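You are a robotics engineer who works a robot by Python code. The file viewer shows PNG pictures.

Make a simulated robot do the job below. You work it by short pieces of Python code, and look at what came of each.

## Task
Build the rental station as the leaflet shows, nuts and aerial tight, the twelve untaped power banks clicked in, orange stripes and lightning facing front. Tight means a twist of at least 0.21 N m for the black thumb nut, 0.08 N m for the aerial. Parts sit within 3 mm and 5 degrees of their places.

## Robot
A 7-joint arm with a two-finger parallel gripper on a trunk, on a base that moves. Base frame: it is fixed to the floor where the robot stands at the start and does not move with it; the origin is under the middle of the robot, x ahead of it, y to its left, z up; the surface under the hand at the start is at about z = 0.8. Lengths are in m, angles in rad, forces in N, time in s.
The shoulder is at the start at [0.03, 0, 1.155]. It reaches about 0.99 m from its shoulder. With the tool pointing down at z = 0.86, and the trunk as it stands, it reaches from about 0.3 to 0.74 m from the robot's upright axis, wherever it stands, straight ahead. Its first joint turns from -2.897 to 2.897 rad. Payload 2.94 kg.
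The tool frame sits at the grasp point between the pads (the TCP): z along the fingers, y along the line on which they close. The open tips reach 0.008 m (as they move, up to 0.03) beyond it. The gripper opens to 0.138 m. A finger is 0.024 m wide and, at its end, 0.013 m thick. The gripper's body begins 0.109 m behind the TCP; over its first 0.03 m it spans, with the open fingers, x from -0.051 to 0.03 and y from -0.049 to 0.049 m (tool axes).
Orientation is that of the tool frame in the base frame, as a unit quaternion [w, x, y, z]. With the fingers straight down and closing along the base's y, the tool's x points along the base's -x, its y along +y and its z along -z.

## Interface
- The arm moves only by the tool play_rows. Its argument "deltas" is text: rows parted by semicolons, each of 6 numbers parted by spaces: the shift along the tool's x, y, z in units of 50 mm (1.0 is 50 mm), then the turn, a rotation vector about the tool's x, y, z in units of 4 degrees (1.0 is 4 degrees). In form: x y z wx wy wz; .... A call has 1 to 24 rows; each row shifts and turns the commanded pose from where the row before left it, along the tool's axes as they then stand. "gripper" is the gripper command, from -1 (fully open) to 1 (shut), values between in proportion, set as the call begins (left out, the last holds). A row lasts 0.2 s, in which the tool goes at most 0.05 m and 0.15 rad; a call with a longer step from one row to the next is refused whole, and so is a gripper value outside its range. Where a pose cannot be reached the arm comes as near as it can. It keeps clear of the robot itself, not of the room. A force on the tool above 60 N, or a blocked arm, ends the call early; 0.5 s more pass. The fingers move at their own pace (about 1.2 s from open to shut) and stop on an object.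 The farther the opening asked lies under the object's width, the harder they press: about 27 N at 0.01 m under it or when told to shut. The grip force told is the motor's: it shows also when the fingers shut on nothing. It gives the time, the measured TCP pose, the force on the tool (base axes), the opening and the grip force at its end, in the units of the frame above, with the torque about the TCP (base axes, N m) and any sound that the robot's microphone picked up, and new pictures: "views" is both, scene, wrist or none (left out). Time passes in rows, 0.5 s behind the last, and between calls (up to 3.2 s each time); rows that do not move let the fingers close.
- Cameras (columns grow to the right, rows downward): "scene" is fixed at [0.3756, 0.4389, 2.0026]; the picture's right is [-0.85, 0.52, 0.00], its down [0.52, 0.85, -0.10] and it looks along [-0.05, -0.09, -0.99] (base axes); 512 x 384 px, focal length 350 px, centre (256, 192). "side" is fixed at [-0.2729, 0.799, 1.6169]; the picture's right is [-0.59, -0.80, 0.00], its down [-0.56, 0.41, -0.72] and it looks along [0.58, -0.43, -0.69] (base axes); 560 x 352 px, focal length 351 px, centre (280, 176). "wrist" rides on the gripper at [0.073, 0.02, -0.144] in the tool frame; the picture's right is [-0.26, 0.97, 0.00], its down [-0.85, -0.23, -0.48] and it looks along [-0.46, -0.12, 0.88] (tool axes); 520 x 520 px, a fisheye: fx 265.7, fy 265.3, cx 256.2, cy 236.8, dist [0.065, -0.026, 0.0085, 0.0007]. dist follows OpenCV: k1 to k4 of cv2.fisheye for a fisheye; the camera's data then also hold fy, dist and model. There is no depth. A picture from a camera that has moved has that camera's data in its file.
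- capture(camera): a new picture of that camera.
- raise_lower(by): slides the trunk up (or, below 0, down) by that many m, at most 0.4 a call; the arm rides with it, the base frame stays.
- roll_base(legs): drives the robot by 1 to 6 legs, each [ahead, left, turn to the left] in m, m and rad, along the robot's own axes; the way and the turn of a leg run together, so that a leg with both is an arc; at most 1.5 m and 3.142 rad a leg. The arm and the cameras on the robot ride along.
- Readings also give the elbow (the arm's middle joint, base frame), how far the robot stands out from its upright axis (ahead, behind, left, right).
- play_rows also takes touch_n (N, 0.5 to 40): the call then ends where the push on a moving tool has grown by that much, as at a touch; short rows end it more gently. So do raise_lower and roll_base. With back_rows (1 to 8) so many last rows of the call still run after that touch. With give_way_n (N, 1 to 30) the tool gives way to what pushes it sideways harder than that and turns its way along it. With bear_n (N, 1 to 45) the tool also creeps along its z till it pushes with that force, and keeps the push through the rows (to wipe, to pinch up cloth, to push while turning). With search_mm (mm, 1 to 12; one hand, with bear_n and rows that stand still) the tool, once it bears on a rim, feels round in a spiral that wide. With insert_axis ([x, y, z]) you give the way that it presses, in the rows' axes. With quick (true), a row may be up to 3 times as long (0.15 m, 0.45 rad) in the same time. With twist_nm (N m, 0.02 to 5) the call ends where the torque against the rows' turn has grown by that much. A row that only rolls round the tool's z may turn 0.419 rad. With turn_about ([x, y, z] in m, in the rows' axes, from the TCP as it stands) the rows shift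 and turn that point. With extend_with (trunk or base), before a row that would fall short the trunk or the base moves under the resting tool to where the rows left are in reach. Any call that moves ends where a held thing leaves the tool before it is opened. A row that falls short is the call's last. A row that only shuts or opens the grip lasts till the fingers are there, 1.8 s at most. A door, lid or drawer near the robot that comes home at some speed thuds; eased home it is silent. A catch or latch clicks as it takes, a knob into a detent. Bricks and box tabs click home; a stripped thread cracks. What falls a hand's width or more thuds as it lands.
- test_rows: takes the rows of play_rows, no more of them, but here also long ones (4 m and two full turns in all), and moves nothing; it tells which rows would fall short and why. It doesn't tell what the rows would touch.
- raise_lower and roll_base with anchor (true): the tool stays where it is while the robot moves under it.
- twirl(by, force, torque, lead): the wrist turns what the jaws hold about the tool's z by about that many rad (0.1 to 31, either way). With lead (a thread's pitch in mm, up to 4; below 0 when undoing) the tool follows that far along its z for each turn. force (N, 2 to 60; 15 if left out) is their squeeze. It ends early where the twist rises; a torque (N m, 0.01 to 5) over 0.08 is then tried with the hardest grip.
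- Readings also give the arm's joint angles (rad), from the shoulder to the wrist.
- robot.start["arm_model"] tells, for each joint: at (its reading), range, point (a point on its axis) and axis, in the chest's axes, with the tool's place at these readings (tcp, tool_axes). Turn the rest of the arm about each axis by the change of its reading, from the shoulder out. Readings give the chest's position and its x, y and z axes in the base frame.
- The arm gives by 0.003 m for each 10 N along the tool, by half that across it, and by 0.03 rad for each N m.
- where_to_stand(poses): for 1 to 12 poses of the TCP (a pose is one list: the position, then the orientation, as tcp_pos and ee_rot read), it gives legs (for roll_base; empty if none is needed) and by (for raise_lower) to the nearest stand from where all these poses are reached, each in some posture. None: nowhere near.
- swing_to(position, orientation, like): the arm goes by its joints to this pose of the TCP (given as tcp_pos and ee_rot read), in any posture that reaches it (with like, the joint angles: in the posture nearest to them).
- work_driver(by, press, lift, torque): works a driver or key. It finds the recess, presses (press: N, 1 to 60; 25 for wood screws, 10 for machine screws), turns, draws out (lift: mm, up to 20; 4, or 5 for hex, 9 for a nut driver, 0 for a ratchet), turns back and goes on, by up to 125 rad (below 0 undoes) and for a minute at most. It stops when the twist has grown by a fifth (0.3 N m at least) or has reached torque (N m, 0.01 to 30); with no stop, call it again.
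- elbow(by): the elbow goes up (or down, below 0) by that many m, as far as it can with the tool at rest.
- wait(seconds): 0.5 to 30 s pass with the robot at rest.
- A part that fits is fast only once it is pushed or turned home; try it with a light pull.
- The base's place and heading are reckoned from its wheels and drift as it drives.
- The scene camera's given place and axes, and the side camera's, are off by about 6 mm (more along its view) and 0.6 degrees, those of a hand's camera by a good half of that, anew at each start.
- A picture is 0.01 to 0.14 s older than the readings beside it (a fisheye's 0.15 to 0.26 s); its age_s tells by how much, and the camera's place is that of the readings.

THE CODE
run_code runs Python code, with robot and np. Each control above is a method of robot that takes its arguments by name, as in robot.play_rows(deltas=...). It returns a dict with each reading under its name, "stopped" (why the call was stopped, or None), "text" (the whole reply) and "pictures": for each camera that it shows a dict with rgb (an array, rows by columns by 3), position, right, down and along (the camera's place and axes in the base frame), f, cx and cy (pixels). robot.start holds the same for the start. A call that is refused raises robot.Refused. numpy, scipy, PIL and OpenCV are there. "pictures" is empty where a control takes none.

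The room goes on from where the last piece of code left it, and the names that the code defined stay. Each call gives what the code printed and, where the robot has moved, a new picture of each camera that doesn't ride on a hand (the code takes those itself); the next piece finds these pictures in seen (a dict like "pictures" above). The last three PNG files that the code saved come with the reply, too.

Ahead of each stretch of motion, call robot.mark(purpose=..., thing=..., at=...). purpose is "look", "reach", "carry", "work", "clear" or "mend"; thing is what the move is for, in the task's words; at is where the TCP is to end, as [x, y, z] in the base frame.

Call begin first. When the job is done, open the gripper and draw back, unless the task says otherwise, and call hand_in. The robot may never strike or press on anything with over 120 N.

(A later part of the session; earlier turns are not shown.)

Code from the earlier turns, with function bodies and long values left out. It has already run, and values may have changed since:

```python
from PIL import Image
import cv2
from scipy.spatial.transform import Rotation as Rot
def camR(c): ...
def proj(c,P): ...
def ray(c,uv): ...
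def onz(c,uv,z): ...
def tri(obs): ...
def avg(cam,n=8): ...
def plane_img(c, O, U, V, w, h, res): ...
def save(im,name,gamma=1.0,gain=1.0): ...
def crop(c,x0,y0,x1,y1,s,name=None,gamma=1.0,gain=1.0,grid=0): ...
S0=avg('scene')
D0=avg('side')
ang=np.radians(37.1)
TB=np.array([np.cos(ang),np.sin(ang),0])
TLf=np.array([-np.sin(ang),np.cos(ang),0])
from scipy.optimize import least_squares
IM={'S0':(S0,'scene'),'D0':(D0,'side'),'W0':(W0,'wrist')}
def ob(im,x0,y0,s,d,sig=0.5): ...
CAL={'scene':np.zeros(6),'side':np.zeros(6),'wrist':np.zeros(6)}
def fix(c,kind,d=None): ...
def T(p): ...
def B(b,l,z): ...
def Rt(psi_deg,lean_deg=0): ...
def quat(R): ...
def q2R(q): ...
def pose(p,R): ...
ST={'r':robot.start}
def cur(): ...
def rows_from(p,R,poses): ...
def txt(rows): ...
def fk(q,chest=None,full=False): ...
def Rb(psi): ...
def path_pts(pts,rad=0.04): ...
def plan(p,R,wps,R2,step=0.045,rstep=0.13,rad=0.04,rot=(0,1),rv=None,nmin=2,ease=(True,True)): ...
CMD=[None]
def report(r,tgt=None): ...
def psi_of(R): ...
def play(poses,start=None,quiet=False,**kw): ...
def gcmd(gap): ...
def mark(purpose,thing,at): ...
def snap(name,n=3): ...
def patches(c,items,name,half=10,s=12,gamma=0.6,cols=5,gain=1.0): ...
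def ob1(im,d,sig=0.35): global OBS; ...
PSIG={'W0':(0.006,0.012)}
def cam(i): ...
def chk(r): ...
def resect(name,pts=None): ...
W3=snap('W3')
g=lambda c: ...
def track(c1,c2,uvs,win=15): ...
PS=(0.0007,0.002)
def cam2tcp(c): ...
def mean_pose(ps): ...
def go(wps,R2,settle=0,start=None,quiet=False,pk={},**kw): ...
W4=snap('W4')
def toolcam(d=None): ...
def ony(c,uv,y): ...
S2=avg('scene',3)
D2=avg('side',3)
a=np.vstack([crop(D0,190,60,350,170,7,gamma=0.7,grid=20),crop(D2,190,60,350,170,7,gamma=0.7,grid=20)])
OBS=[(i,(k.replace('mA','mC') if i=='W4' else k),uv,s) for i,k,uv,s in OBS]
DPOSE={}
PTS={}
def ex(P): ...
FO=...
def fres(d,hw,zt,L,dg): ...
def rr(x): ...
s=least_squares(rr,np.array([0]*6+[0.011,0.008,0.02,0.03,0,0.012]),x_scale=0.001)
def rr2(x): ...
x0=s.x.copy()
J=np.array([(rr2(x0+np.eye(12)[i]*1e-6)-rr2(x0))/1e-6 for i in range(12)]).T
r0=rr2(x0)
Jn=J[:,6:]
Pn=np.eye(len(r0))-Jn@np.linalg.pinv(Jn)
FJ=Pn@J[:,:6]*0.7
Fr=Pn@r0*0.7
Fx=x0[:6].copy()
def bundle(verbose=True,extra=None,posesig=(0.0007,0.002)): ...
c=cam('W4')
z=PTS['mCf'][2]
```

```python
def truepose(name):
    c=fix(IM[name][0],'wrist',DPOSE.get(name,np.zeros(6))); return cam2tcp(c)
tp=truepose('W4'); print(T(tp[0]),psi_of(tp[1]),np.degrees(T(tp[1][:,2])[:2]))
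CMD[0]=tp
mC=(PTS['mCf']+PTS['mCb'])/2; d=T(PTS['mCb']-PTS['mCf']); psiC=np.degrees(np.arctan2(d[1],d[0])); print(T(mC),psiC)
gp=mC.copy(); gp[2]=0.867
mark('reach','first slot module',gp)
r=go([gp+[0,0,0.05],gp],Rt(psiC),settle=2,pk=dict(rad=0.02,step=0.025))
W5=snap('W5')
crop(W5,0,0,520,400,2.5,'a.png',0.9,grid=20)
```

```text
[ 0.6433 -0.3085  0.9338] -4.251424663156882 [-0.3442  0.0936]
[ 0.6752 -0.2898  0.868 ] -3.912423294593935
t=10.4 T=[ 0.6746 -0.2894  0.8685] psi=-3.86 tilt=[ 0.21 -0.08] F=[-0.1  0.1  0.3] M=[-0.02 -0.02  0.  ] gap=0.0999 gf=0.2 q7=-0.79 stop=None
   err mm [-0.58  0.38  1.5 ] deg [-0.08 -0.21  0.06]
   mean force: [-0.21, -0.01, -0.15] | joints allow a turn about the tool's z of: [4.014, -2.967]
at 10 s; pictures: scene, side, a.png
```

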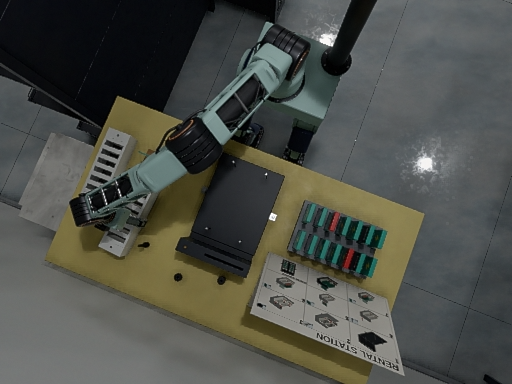

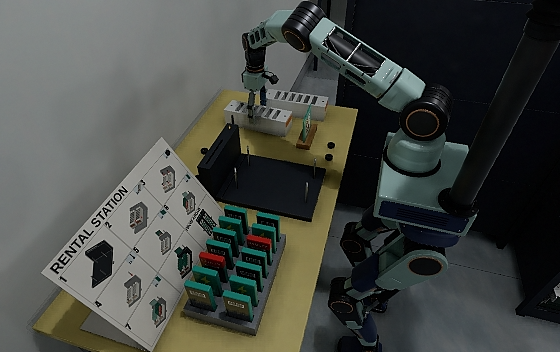

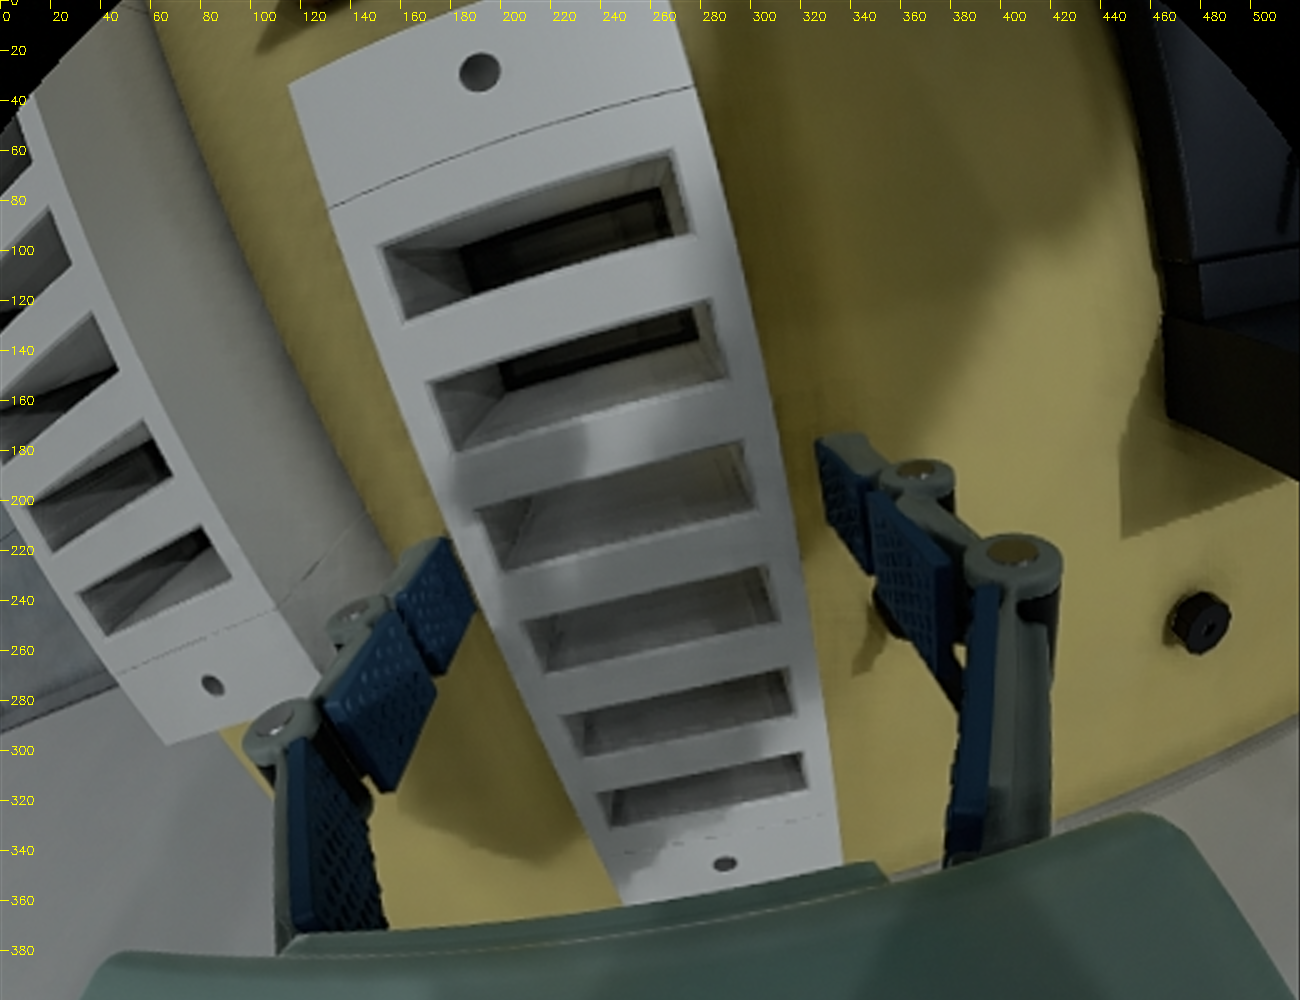

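```python
def blob(c,uv,rad=12,dark=True):
    G=g(c); x0,y0=int(round(uv[0])),int(round(uv[1]))
    ys,xs=np.mgrid[max(0,y0-rad):y0+rad+1,max(0,x0-rad):x0+rad+1]; sub=G[ys,xs]
    if not dark: sub=255-sub
    rr_=np.hypot(xs-uv[0],ys-uv[1]); bg=np.median(sub[(rr_>rad-2)&(rr_<=rad)]); 
    fg=np.percentile(sub[rr_<=2.0],75); w=np.clip((bg-sub)/(bg-fg),0,1)
    w=np.clip((w-0.25)/0.5,0,1)*(rr_<=rad)
    n,lab=cv2.connectedComponents((w>0).astype(np.uint8)); l0=lab[np.unravel_index(np.argmin(rr_),rr_.shape)]
    w=w*(lab==l0); return np.array([(w*xs).sum(),(w*ys).sum()])/w.sum()
o5=dict(mCf=blob(W5,(192,29),13),mCb=blob(W5,(290,345.4),8),mBb=blob(W5,(85,274),8)); print(o5)
ob1('W5',o5,0.25); ob1('W5',dict(nutC=(484,250.6),mB_br=(66.3,298),mC_fr=(115.2,34.3)),0.6)
ob1('W4',dict(mCf=blob(W4,(251.4,80.8),10),mCb=blob(W4,(310.1,310.8),7),mBf=blob(W4,(45.2,35.4),9)),0.25)
bundle(['mCf','mCb','mBf','mBb','sFL','sBL','sFR','sBR','nutC','nutA','tabL','bFL','wFL','brass'],extra=ex)
def hold(n=1,**kw): return play([CMD[0]]*n,start=CMD[0],**kw)
mark('reach','first slot module',CMD[0][0])
r=hold(1,gripper=1.0)
```

```text
{'mCf': array([191.739,  28.81 ]), 'mCb': array([289.8617, 345.473 ]), 'mBb': array([ 84.9517, 273.9772])}
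wrist [ 1.7475  4.1108  9.0102 -1.1787 -2.4231  0.8968] [0.4624 0.8091 1.5244 2.7368 2.4781 1.8571] cost 51.67608778651393 244
  W0 [ 3.62  1.86 -1.32 -3.48 -2.13  0.84]
  W1 [-3.95  7.06  0.37 -2.44 -6.54 20.24]
  W3 [ 0.23  0.17 -0.18 -2.3   0.67 -1.43]
  W4 [ 0.05  0.17  0.    0.02  0.27 -0.4 ]
  W5 [-0.26 -0.48  0.16  1.12 -0.96  0.43]
bFL [0.3654 0.1405 0.8164] [1.3 1.1 2.4] []
brass [ 0.6924 -0.0626  0.9475] [1.8 0.8 2.4] []
mBb [ 0.6705 -0.4214  0.8685] [1.2 0.9 1.9] []
mBf [ 0.4453 -0.4231  0.8685] [0.9 1.3 1.9] []
mCb [ 0.7876 -0.2972  0.8685] [1.2 0.8 1.9] []
mCf [ 0.5636 -0.2819  0.8685] [0.7 0.6 1.9] []
nutA [ 0.3719 -0.2289  0.8128] [1.  1.4 2.2] []
nutC [ 0.8088 -0.0701  0.8129] [1.1 1.5 2.1] []
sBL [0.6207 0.0806 0.9058] [1.  1.  2.2] []
sBR [ 0.6194 -0.0299  0.9059] [1.2 0.8 2.2] []
sFL [0.3965 0.0819 0.9059] [1.  1.  2.2] []
sFR [ 0.3967 -0.029   0.9058] [0.8 1.  2.2] []
tabL [0.5088 0.1519 0.8015] [1.1 1.2 2.8] []
wFL [0.6724 0.1386 0.9386] [1.1 1.3 2.1] []
t=11.6 T=[ 0.6747 -0.2895  0.8688] psi=-3.86 tilt=[ 0.28 -0.23] F=[-0.2  0.2  0.7] M=[ 0.    0.17 -0.02] gap=0.0779 gf=26.4 q7=-0.79 stop=None
   err mm [-0.42  0.25  1.8 ] deg [-0.23 -0.28  0.06]
   mean force: [0.07, -0.03, 0.08] | joints allow a turn about the tool's z of: [4.014, -2.967]
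at 12 s; pictures: scene, side
```

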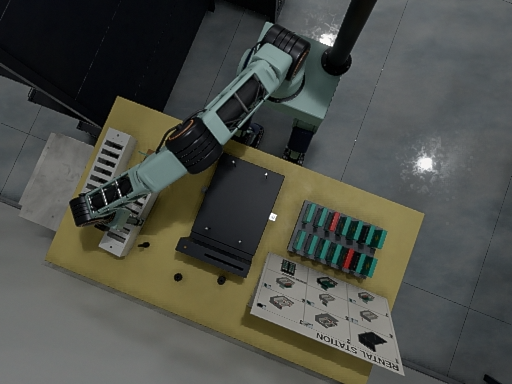

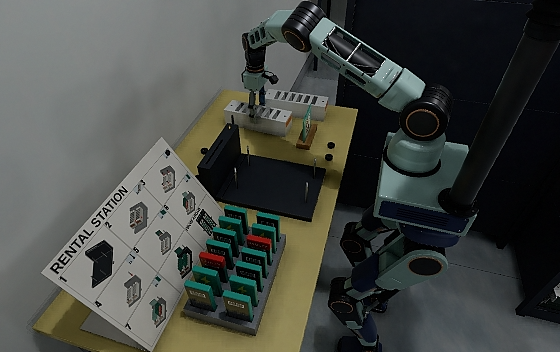

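```python
W6=snap('W6')
sL=(PTS['sFL']+PTS['sBL'])/2; d=T(PTS['sBL']-PTS['sFL']); psiS=np.degrees(np.arctan2(d[1],d[0])); print(T(sL),psiS)
p0=CMD[0][0]; tgt=sL.copy(); tgt[2]=0.987
mark('carry','first slot module',[tgt[0],tgt[1],0.884])
r=go([np.r_[p0[:2],1.045],B(0.52,-0.12,1.05),np.r_[tgt[:2],1.04],tgt],Rt(psiS),settle=2,pk=dict(rad=[0.06,0.1,0.05],step=0.04,rot=(0.2,0.8)))
W7=snap('W7')
crop(W7,0,0,520,400,2.5,'a.png',0.7,grid=20)
for c in (W6,W7): print(blob(c,(192,29),13),blob(c,(290,345.4),8))
```

```text
[0.5086 0.0813 0.9059] -0.3224233336875963
t=16.0 T=[0.5086 0.0829 0.9879] psi=-0.27 tilt=[0.4  0.11] F=[ 0.5  0.1 -6. ] M=[ 0.03  0.01 -0.01] gap=0.0779 gf=27.0 q7=-0.13 stop=None
   err mm [0.05 1.6  0.9 ] deg [ 0.11 -0.4   0.06]
   mean force: [0.35, -0.14, -5.54] | joints allow a turn about the tool's z of: [3.84, -3.142]
[192.4499  27.9792] [290.3221 344.835 ]
[192.5718  27.9761] [289.6481 343.606 ]
at 16 s; pictures: scene, side, a.png
```

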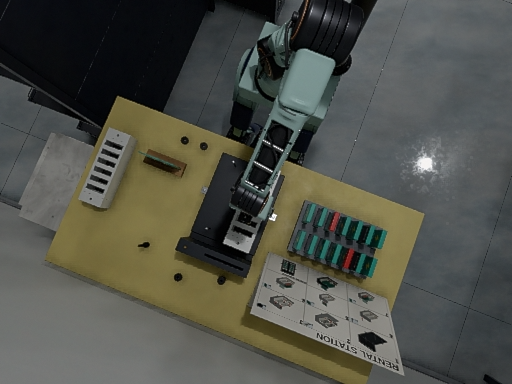

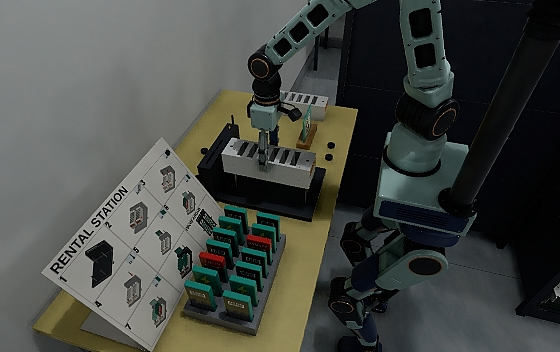

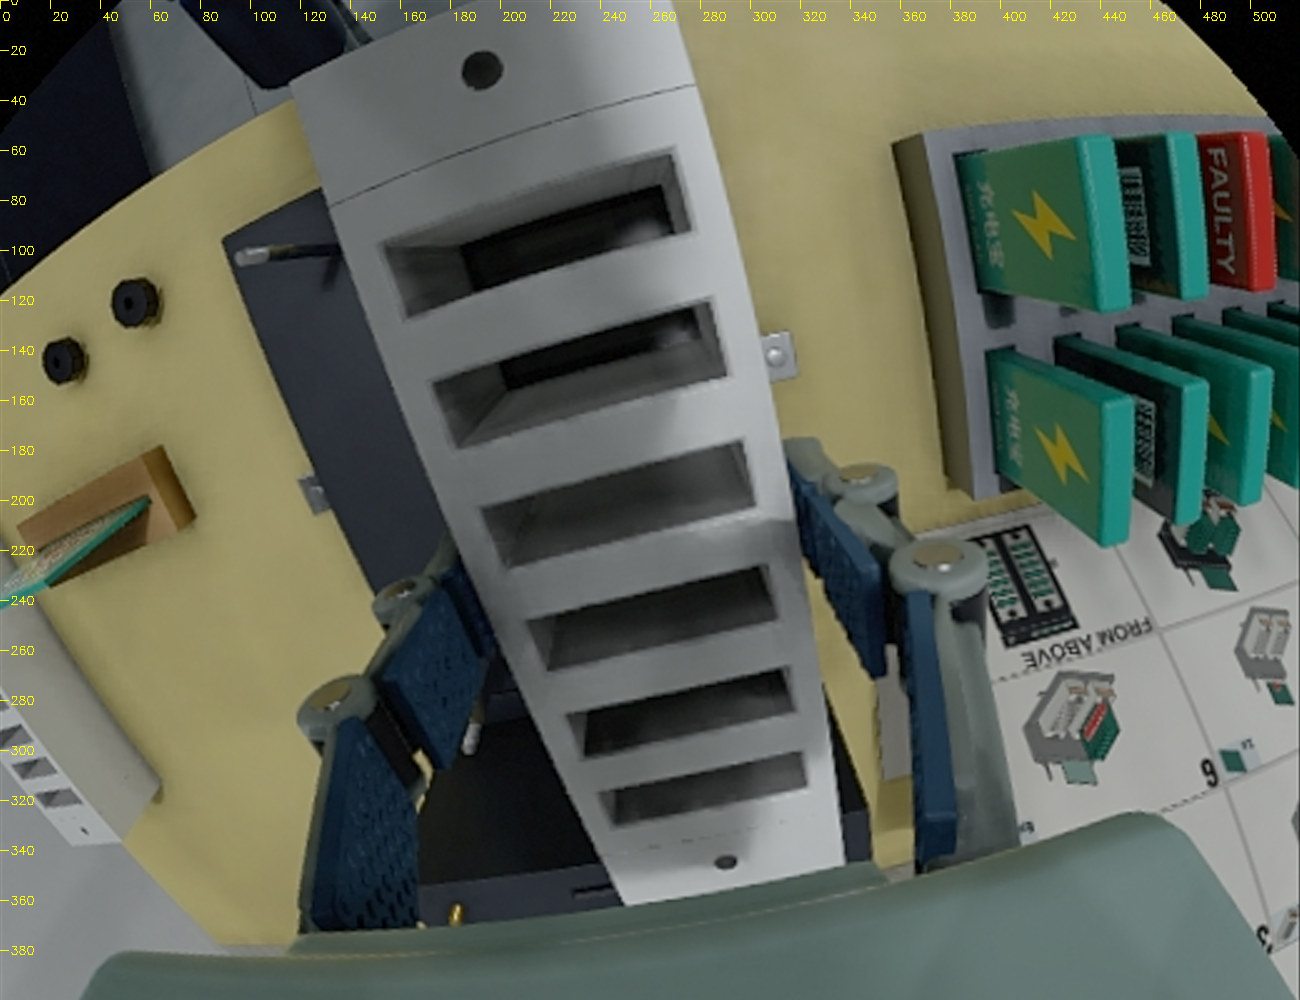

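```python
c=cam('W7')
it={k:proj(c,PTS[k]) for k in ['sFR','sBR','tabL','bFR','nutA','nutB','slotR','brass','mBb','mB_br']}
it.update({k:np.array(v)/2.5 for k,v in dict(tabR=(318,494),rkFRb=(892,144),rkFRt=(922,133),rkBRt=(973,500),rkBRb=(945,487),hFL=(141,455),hFLb=(162,446),hBLb=(195,518),mCb=(725,862),tabLf=(793,331),tabLb=(797,376)).items()})
patches(W7,it,'a.png',cols=6)
it={k:np.array(v)/2.5 for k,v in dict(tabR=(425,399),rkFRb=(951,115),rkFRt=(982,101),rkBRt=(1022,418),rkBRb=(996,405),hFLb=(264,355),hBLb=(291,429),tabLf=(866,265),tabLb=(872,308),sFR=(420,147),sBR=(580,622),sFL=(699,59),sBL=(808,573)).items()}
patches(W3,it,'b.png',cols=6)
```

```text
at 16 s; pictures: a.png, b.png
```

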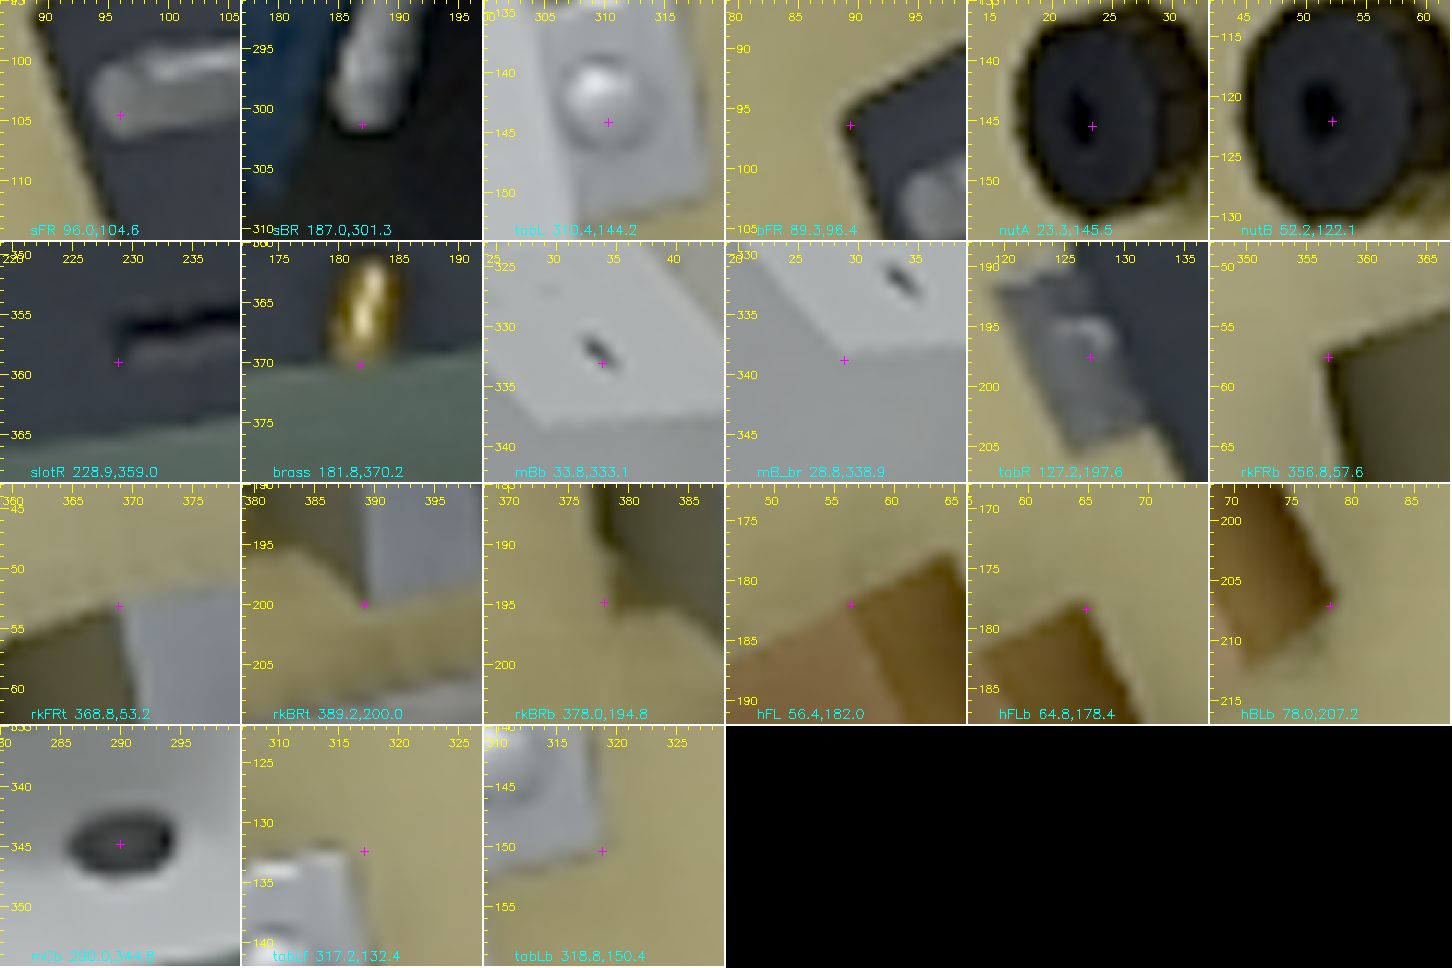

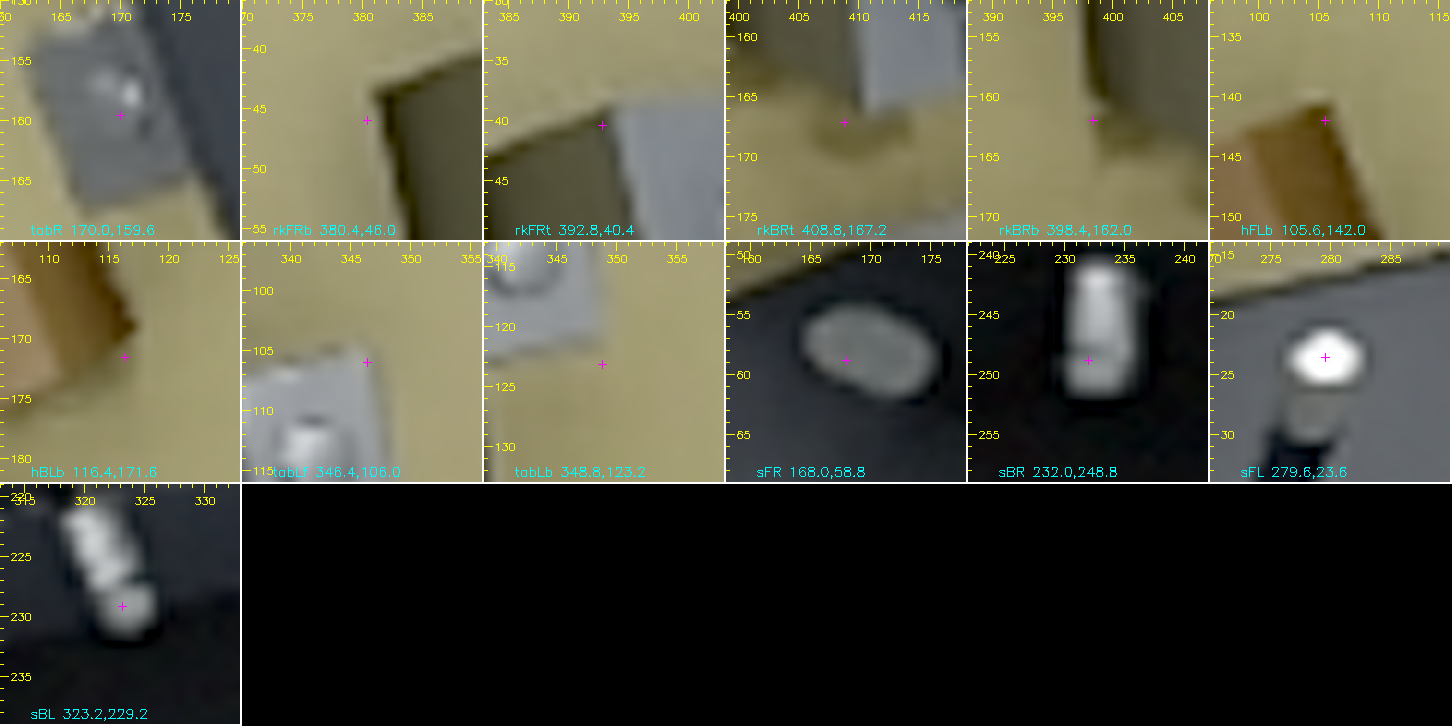

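```python
ob1('W7',dict(sFR=(95.9,103.2),sBR=(186.8,299.7),tabL=(310.5,142.8),bFR=(88.2,95.3),nutA=(22.2,144.6),nutB=(51.1,121.6),slotR=(228.8,357.9),brass=(181.8,368.6),mBb=(33.6,332.3),mB_br=(28.5,338.1),rkFRb=(356.2,57.4),rkFRt=(368.9,53.0),rkBRt=(389.3,200.2),hFLb=(65.0,177.7),hBLb=(78.4,207.3),tabLf=(315.6,132.0),tabLb=(319.0,150.4)),0.35)
ob1('W3',dict(rkFRb=(381.2,43.6),rkFRt=(393.8,38.6),rkBRt=(410.6,166.3),hFLb=(106.1,140.3),hBLb=(117.4,169.2),tabLf=(346.5,104.1),tabLb=(348.9,121.3),sFR=(167.6,57.4),sBR=(232.5,249.5),sFL=(279.7,23.5),sBL=(323.4,229.4)),0.35)
ex0=ex
def ex(P):
    r=ex0(P)
    z=np.array([P[k][2] for k in ['rkFRb','hFLb','hBLb'] if k in P]); r+=list((z-z.mean())/0.0005)
    r+=list((P['sBL']-P['sFL']-P['sBR']+P['sFR'])[:2]/0.0001)
    a=P['sBL']-P['sFL']; b=P['sFL']-P['sFR']; r.append(a@b/np.linalg.norm(a)/0.0001)
    r.append((np.linalg.norm(a)-np.linalg.norm(P['mCb']-P['mCf']))/0.0001)
    r.append((np.linalg.norm(P['mBb']-P['mBf'])-np.linalg.norm(P['mCb']-P['mCf']))/0.0001)
    return r
bundle(['mCf','mCb','mBf','mBb','sFL','sBL','sFR','sBR','nutC','nutA','nutB','tabL','bFL','wFL','brass','rkFRb','hFLb','rkFRt'],extra=ex)
from scipy.ndimage import map_coordinates, gaussian_filter
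def find_edges(c,P,Q,rng=3.0,pol=None,img=None):
    # P: points on edge, Q: points displaced along the edge; returns offsets along image normals
    G=img if img is not None else g(c)
    a=proj(c,P); b=proj(c,Q); t=b-a; t/=np.linalg.norm(t,axis=1)[:,None]; n=np.stack([-t[:,1],t[:,0]],1)
    ss=np.arange(-rng-1,rng+1.01,0.25); prof=0
    for dt in (-1,0,1):
        X=a[:,None,:]+ss[None,:,None]*n[:,None,:]+dt*t[:,None,:]
        prof=prof+map_coordinates(G,[X[...,1],X[...,0]],order=1,mode='nearest')/3
    d=prof[:,8:]-prof[:,:-8]; s2=ss[4:-4]
    d=np.abs(d) if pol is None else d*pol[:,None]
    i=np.argmax(d,1); ok=(i>1)&(i<len(s2)-2); i=np.clip(i,2,len(s2)-3); k=np.arange(len(i))
    y0,y1,y2=d[k,i-2],d[k,i],d[k,i+2]; off=s2[i]+0.5*0.5*(y0-y2)/np.minimum(y0-2*y1+y2,-1e-6)
    ok&=(a[:,0]>3)&(a[:,0]<516)&(a[:,1]>3)&(a[:,1]<516)
    return a+off[:,None]*n,n,y1*ok
def seg(a,b,n,m=0.1):
    a=np.array(a,float); b=np.array(b,float); t=np.linspace(m,1-m,n)[:,None]; P=a+(b-a)*t
    return P,P+(b-a)/np.linalg.norm(b-a)*1e-4
def circ(c0,r,n):
    t=np.linspace(0,2*np.pi,n,endpoint=False); f=lambda t:np.array(c0)+r*np.stack([np.cos(t),np.sin(t),0*t],1)
    return f(t),f(t+0.01)
MP=np.array([0.2242,0.0307,0.0167,0.0616,0.004]) # hole spacing, pitch, slot short, slot long, hole radius
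def mod_edges(m):
    H,pit,a,b,hr=m; E=[]
    for k in range(6):
        x=(k-2.5)*pit; cs=[(x-a/2,-b/2,0),(x+a/2,-b/2,0),(x+a/2,b/2,0),(x-a/2,b/2,0)]
        for j in range(4): E.append(seg(cs[j],cs[(j+1)%4],5 if j%2==0 else 12,0.2 if j%2==0 else 0.08))
    E+= [circ((-H/2,0,0),hr,24),circ((H/2,0,0),hr,12)]
    return np.vstack([e[0] for e in E]),np.vstack([e[1] for e in E])
def fit_model(c,edges,par,p,R,free=(),rngs=(4,2,1.5),dof=(0,1,2,3,4,5),pol=None,img=None,thr=6,name=None,mask=None,prior=None):
    par=np.array(par,float); free=list(free); dof=list(dof)
    for rng in rngs:
        P,Q=edges(par); pl=None if pol is None else np.ones(len(P))*pol
        uv,n,st=find_edges(c,P@R.T+p,Q@R.T+p,rng,pl,img); ok=st>thr
        if mask is not None: ok&=mask(uv)
        def un(x):
            d=np.zeros(6); d[dof]=x[:len(dof)]; pp=par.copy(); pp[free]+=x[len(dof):]
            return p+R@d[:3],R@Rot.from_rotvec(d[3:]).as_matrix(),pp
        def res(x):
            p2,R2,pp=un(x); P2=edges(pp)[0][ok]@R2.T+p2
            e=((proj(c,P2)-uv[ok])*n[ok]).sum(1)
            return e if prior is None else np.r_[e,prior(p2,R2,pp)]
        s=least_squares(res,np.zeros(len(dof)+len(free)),loss='cauchy',f_scale=0.4,x_scale=0.001)
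        p,R,par=un(s.x)
    if name:
        S=3; o=crop(c,0,0,520,400,S,gamma=0.7).copy()
        for q in proj(c,edges(par)[0]@R.T+p): cv2.circle(o,(int(round(q[0]*S)),int(round(q[1]*S))),1,(255,0,255),-1)
        for q in uv[ok]: cv2.circle(o,(int(round(q[0]*S)),int(round(q[1]*S))),1,(255,255,0),-1)
        Image.fromarray(o).save(name)
    return p,R,par,(int(ok.sum()),round(float(np.median(np.abs(s.fun))),2))
def Rz(psi):
    a=ang+np.radians(psi); return Rot.from_rotvec([0,0,a]).as_matrix()
def show(p,R): return '%s yaw %.2f tilt(b,l of up) %s'%(T(p),np.degrees(np.arctan2(R[1,0],R[0,0])-ang),np.round(np.degrees(T(R[:,2])[:2]),2))
mC=(PTS['mCf']+PTS['mCb'])/2; MP[0]=np.linalg.norm(PTS['mCb']-PTS['mCf'])
for nm in ('W4','W5'):
    p,R,par,q=fit_model(cam(nm),mod_edges,MP,mC,Rz(psiC),free=(1,2,3,4),pol=1.0,name='a.png'); print(nm,show(p,R),par,q)
```

```text
wrist [ 1.6007  3.7678  9.0608 -3.3342 -1.5236  0.8974] [0.3761 0.7626 1.5221 2.1322 1.9546 1.7118] cost 62.07928951032812 279
  W0 [ 2.93  1.08 -1.49 -2.58 -1.86  0.06]
  W1 [-3.52  7.08  0.03  0.44 -7.59 18.96]
  W3 [ 0.4   0.14 -0.1  -0.9  -0.23 -1.72]
  W4 [ 0.04  0.16 -0.04  0.35  0.13 -0.51]
  W5 [-0.31 -0.51  0.15  1.19 -0.83  0.39]
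  W7 [-0.11  0.09 -0.02 -2.33  1.13  0.23]
bFL [0.3652 0.1405 0.8158] [1.  0.9 2.2] []
brass [ 0.6933 -0.0631  0.9461] [1.6 0.6 2.1] []
hFLb [ 0.4466 -0.1887  0.8003] [1.4 1.8 3.2] []
mBb [ 0.6705 -0.4213  0.8685] [1.1 0.8 1.8] []
mBf [ 0.4457 -0.423   0.8685] [0.9 1.  1.8] []
mCb [ 0.7879 -0.2972  0.8684] [1.  0.7 1.8] []
mCf [ 0.5636 -0.2819  0.8684] [0.7 0.6 1.8] []
nutA [ 0.3718 -0.2289  0.813 ] [0.9 1.2 2. ] []
nutB [ 0.3675 -0.1593  0.813 ] [0.8 1.1 2. ] []
nutC [ 0.809  -0.0699  0.813 ] [1.1 1.4 2. ] []
rkFRb [0.418  0.2305 0.8003] [1.4 1.3 3.3] []
rkFRt [0.4177 0.231  0.8378] [2.6 2.3 6.7] []
sBL [0.6211 0.0809 0.9042] [0.8 0.7 2. ] []
sBR [ 0.6207 -0.0306  0.904 ] [0.9 0.6 1.9] []
sFL [0.3964 0.0819 0.9043] [0.7 0.8 2. ] []
sFR [ 0.396  -0.0297  0.904 ] [0.7 0.7 2. ] []
tabL [0.5087 0.1524 0.8004] [0.8 1.  2.7] []
wFL [0.6728 0.1389 0.9378] [1. 1. 2.] []
W4 [ 0.6756 -0.2894  0.8677] yaw -3.86 tilt(b,l of up) [-0.29  0.04] [0.2247 0.0307 0.0165 0.0619 0.004 ] (236, 0.11)
W5 [ 0.6755 -0.2895  0.8681] yaw -3.90 tilt(b,l of up) [-0.19  0.04] [0.2247 0.0307 0.0163 0.0612 0.0041] (221, 0.14)
at 16 s; pictures: a.png
```

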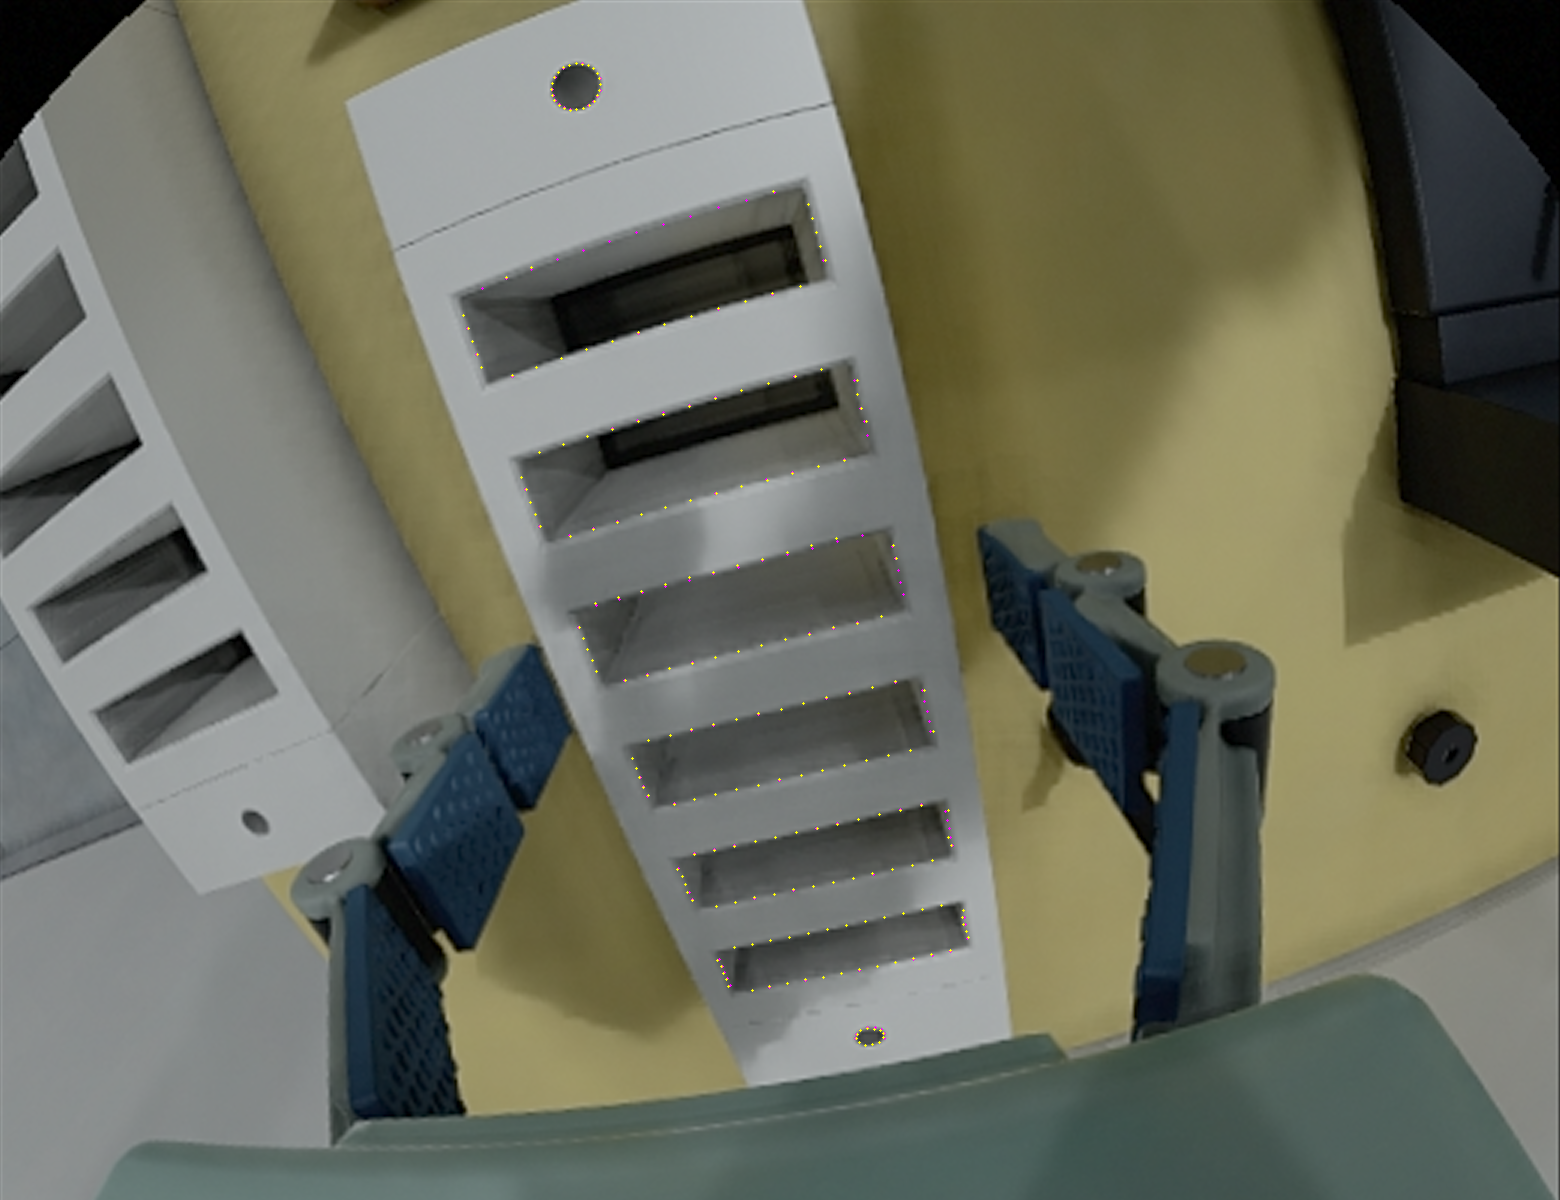

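```python
MP=np.array([0.2247,0.0307,0.0164,0.0614,0.0041])
def relmove(c1,c2,p,R):
    R1,R2=camR(c1),camR(c2); return c2['position']+R2@R1.T@(p-c1['position']),R2@R1.T@R
p5,R5,_,q=fit_model(cam('W5'),mod_edges,MP,mC,Rz(psiC),pol=1.0)
p,R=relmove(cam('W5'),cam('W7'),p5,R5)
p7,R7,_,q=fit_model(cam('W7'),mod_edges,MP,p,R,pol=1.0); print(show(p7,R7),q)
p,R=relmove(cam('W5'),cam('W6'),p5,R5)
p6,R6,_,q=fit_model(cam('W6'),mod_edges,MP,p,R,pol=1.0); print('W6',show(p6,R6),q)
def hole_err(p,R,side):
    for sg,k in ((-1,'sF'+side),(1,'sB'+side)):
        print(k,'top',np.round(T(p+R@[sg*MP[0]/2,0,0]-PTS[k])*1000,2),'bottom',np.round(T(p+R@[sg*MP[0]/2,0,-0.068]-PTS[k])*1000,2))
hole_err(p7,R7,'L')
tp=truepose('W7'); print(T(tp[0]),psi_of(tp[1]),np.degrees(T(tp[1][:,2])[:2]),'in tool',tp[1].T@(p7-tp[0]))
```

```text
[0.5097 0.0815 0.9875] yaw -0.46 tilt(b,l of up) [-0.46 -0.34] (227, 0.21)
W6 [ 0.676  -0.289   0.8686] yaw -3.87 tilt(b,l of up) [-0.27 -0.21] (219, 0.17)
sFL top [ 0.96  0.58 82.41] bottom [ 1.5   0.99 14.41]
sBL top [ 0.91 -0.28 84.25] bottom [ 1.46  0.13 16.25]
[0.5087 0.0817 0.9894] -0.31461918360426466 [0.5054 0.0714] in tool [-0.001  -0.0002  0.0018]
at 16 s; pictures: none, as the robot has not moved
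```

```python
def unbias(R,b=0.22,l=0.05):
    return Rot.from_rotvec(np.radians(b)*TLf-np.radians(l)*TB).as_matrix()@R
R7u=unbias(R7); print(show(p7,R7u))
def tool_for(pobj,Robj,tp,pdes,Rdes):
    dR=Rdes@Robj.T; return pdes+dR@(tp[0]-pobj),dR@tp[1]
sL=(PTS['sFL']+PTS['sBL'])/2; d=T(PTS['sBL']-PTS['sFL']); psiS=np.degrees(np.arctan2(d[1],d[0]))
CMD[0]=tp
pa,Ra=tool_for(p7,R7u,tp,np.r_[sL[:2],0.981],Rz(psiS))
print(T(pa),psi_of(Ra))
poses=[(pa,Ra)]+[(pa-[0,0,dz],Ra) for dz in np.arange(0.005,0.0251,0.005)]
mark('carry','first slot module',np.r_[pa[:2],0.885])
r=play(poses,start=tp,touch_n=4)
```

```text
[0.5097 0.0815 0.9875] yaw -0.46 tilt(b,l of up) [-0.24 -0.29]
[0.5078 0.0816 0.9828] -0.09612075448259816
t=17.7 T=[0.5077 0.081  0.9551] psi=-0.12 tilt=[-0.18 -0.18] F=[ 0.   0.4 -5. ] M=[-0.01  0.01  0.05] gap=0.0779 gf=26.9 q7=-0.20 stop=None
   err mm [-0.03 -0.55 -2.74] deg [ 0.04  0.45 -0.03]
   joints allow a turn about the tool's z of: [3.84, -4.189]
at 18 s; pictures: scene, side
```

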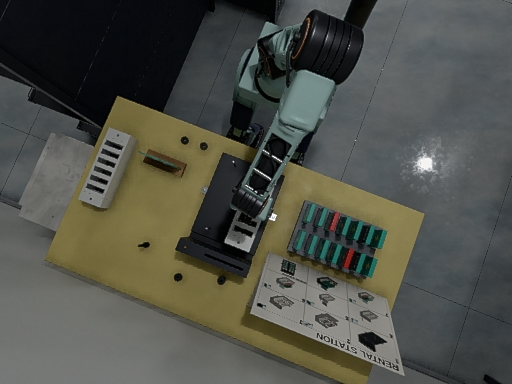

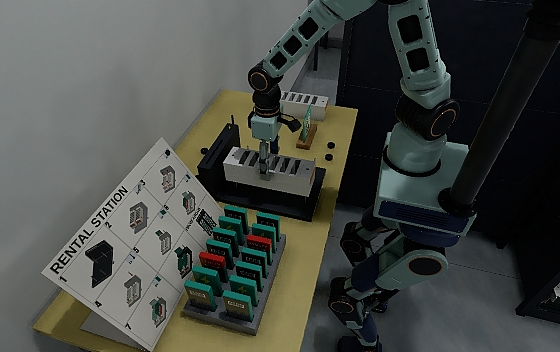

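```python
p,R=CMD[0]
poses=[(p-[0,0,dz],R) for dz in np.linspace(0.008,0.080,12)]
r=play(poses,start=CMD[0],touch_n=8)
```

```text
t=21.3 T=[0.5072 0.0807 0.8895] psi=-0.27 tilt=[-0.04 -0.11] F=[ 0.3  0.4 -4.2] M=[-0.02 -0.1   0.12] gap=0.0779 gf=26.2 q7=-0.32 stop=stopped in row 12: the force on the tool changed by as much as was asked; the commanded pose now lies on the row's line, as far along as the tool got
   err mm [-0.55 -0.9  11.66] deg [ 0.11  0.31 -0.17]
   joints allow a turn about the tool's z of: [3.84, -4.189] | stopped in row 12: the force on the tool changed by as much as was asked; the commanded pose now lies on the row's line, as far along as the tool got
at 21 s; pictures: scene, side
```

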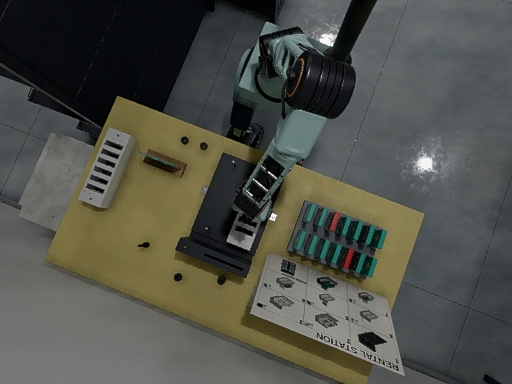

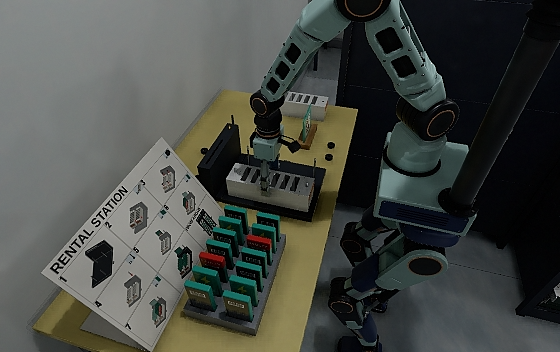

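```python
r=robot.wait(seconds=0.5); ST['r']=r; report(r)
W8=snap('W8'); D3=avg('side',3)
crop(W8,0,0,520,400,2.5,'a.png',0.7,grid=20)
crop(D3,205,140,335,230,10,'b.png',0.55,grid=10)
p,R=relmove(cam('W7'),cam('W8'),p7,R7)
p8,R8,_,q=fit_model(cam('W8'),mod_edges,MP,p,R,pol=1.0); print(show(p8,R8),q)
```

```text
t=21.8 T=[0.5069 0.0807 0.8895] psi=-0.27 tilt=[-0.04 -0.11] F=[-1.2  0.3 -4.9] M=[ 0.1  -0.1   0.08] gap=0.0779 gf=26.7 q7=-0.32 stop=None
   mean force: [-0.21, 0.39, -4.37]
[0.5078 0.0814 0.8872] yaw -0.44 tilt(b,l of up) [-0.05  0.3 ] (211, 0.2)
at 22 s; pictures: scene, side, a.png, b.png
```

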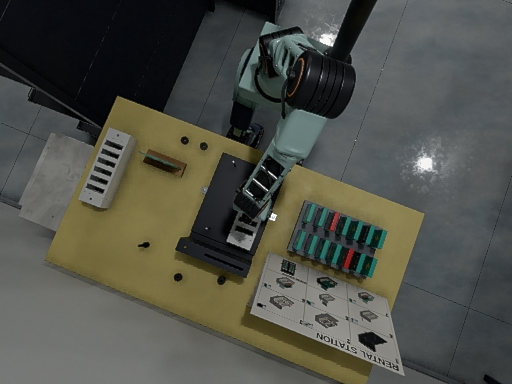

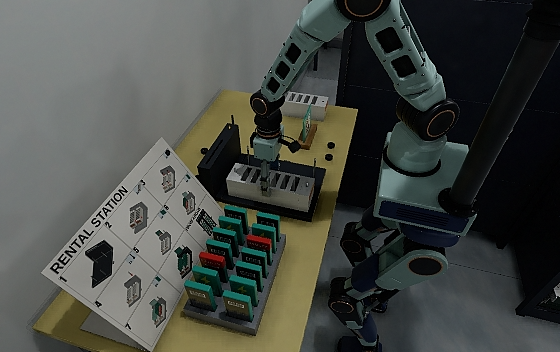

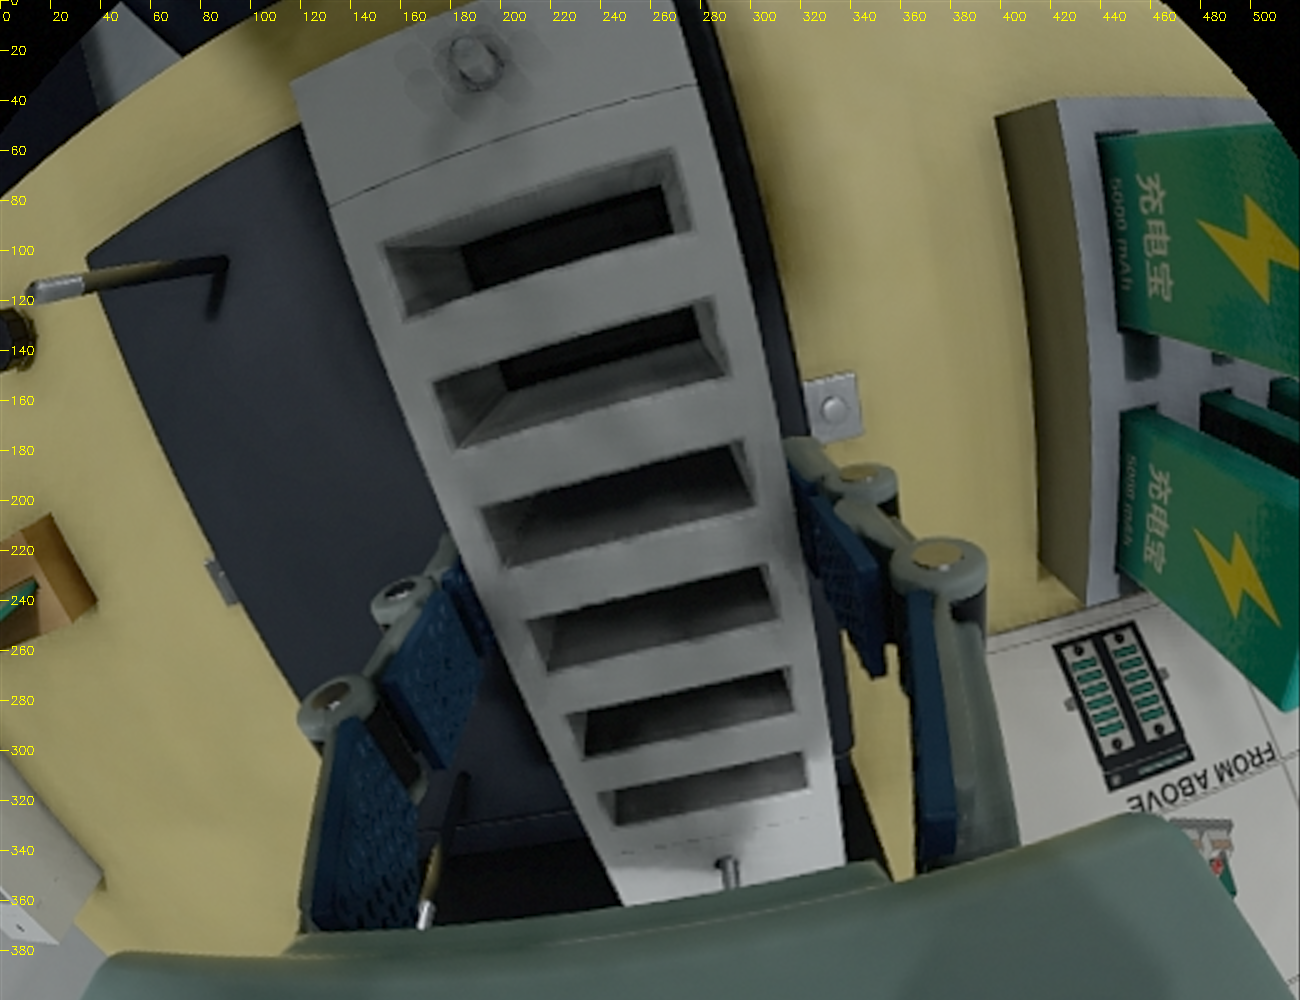

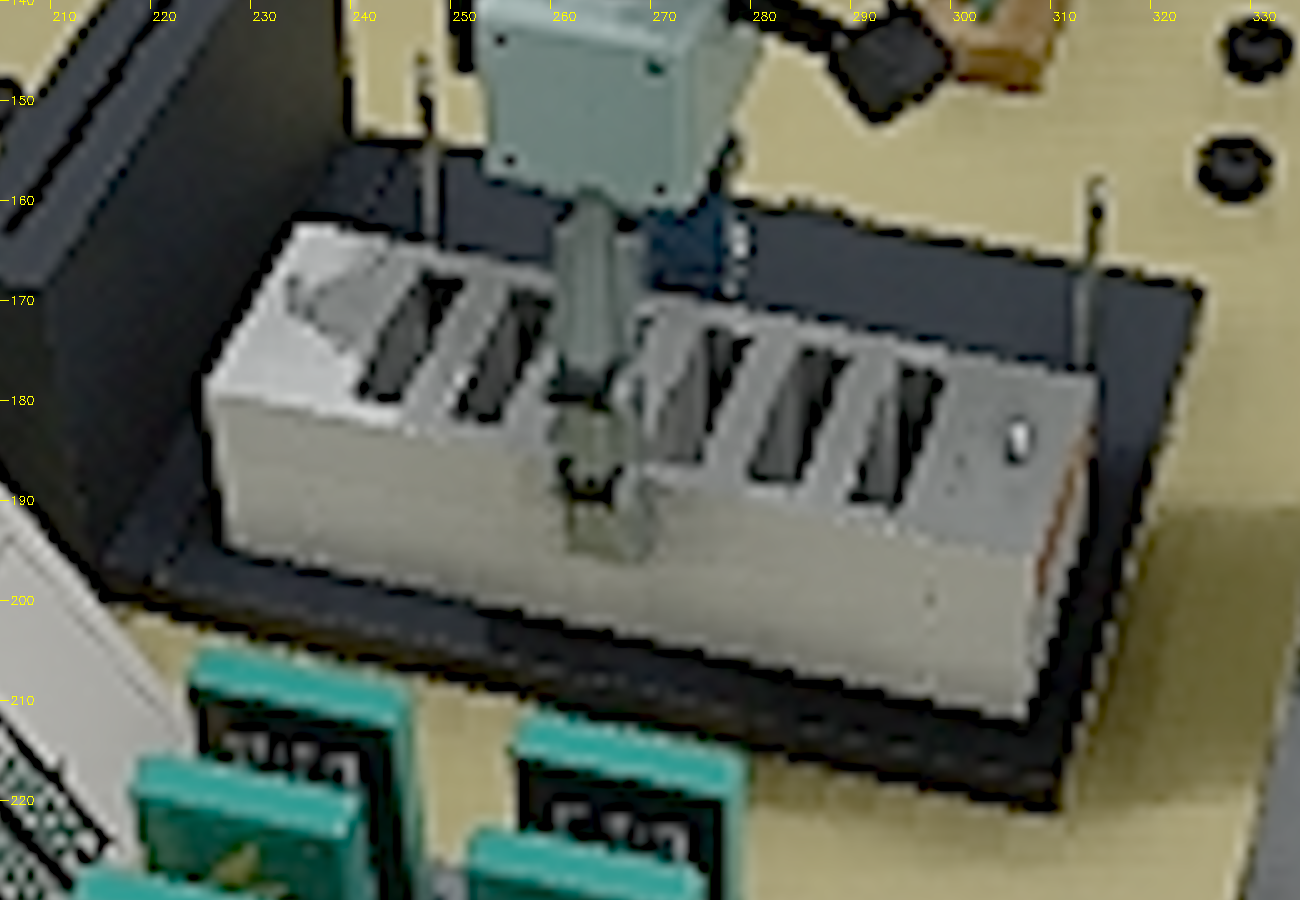

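```python
c=cam('W8')
it={k:proj(c,PTS[k]) for k in ['sFR','tabL','bFR','rkFRb','rkFRt','rkBRt','hFLb','hBLb','tabLf','tabLb','mBb','mB_br']}
it['foot']=(89,104.5); it['footB']=(185,311); it['sFL']=proj(c,PTS['sFL']); it['sBR']=proj(c,PTS['sBR'])
patches(W8,it,'a.png',cols=6,gamma=0.5)
for z in (0.816,0.818,0.82): print(z,proj(c,np.r_[PTS['sFR'][:2],z]),proj(c,np.r_[PTS['sBR'][:2],z]))
```

```text
0.816 [ 90.6961 106.0473] [185.939  309.6363]
0.818 [ 89.4096 106.1926] [185.5652 310.8783]
0.82 [ 88.1053 106.3419] [185.1886 312.1323]
at 22 s; pictures: a.png
```

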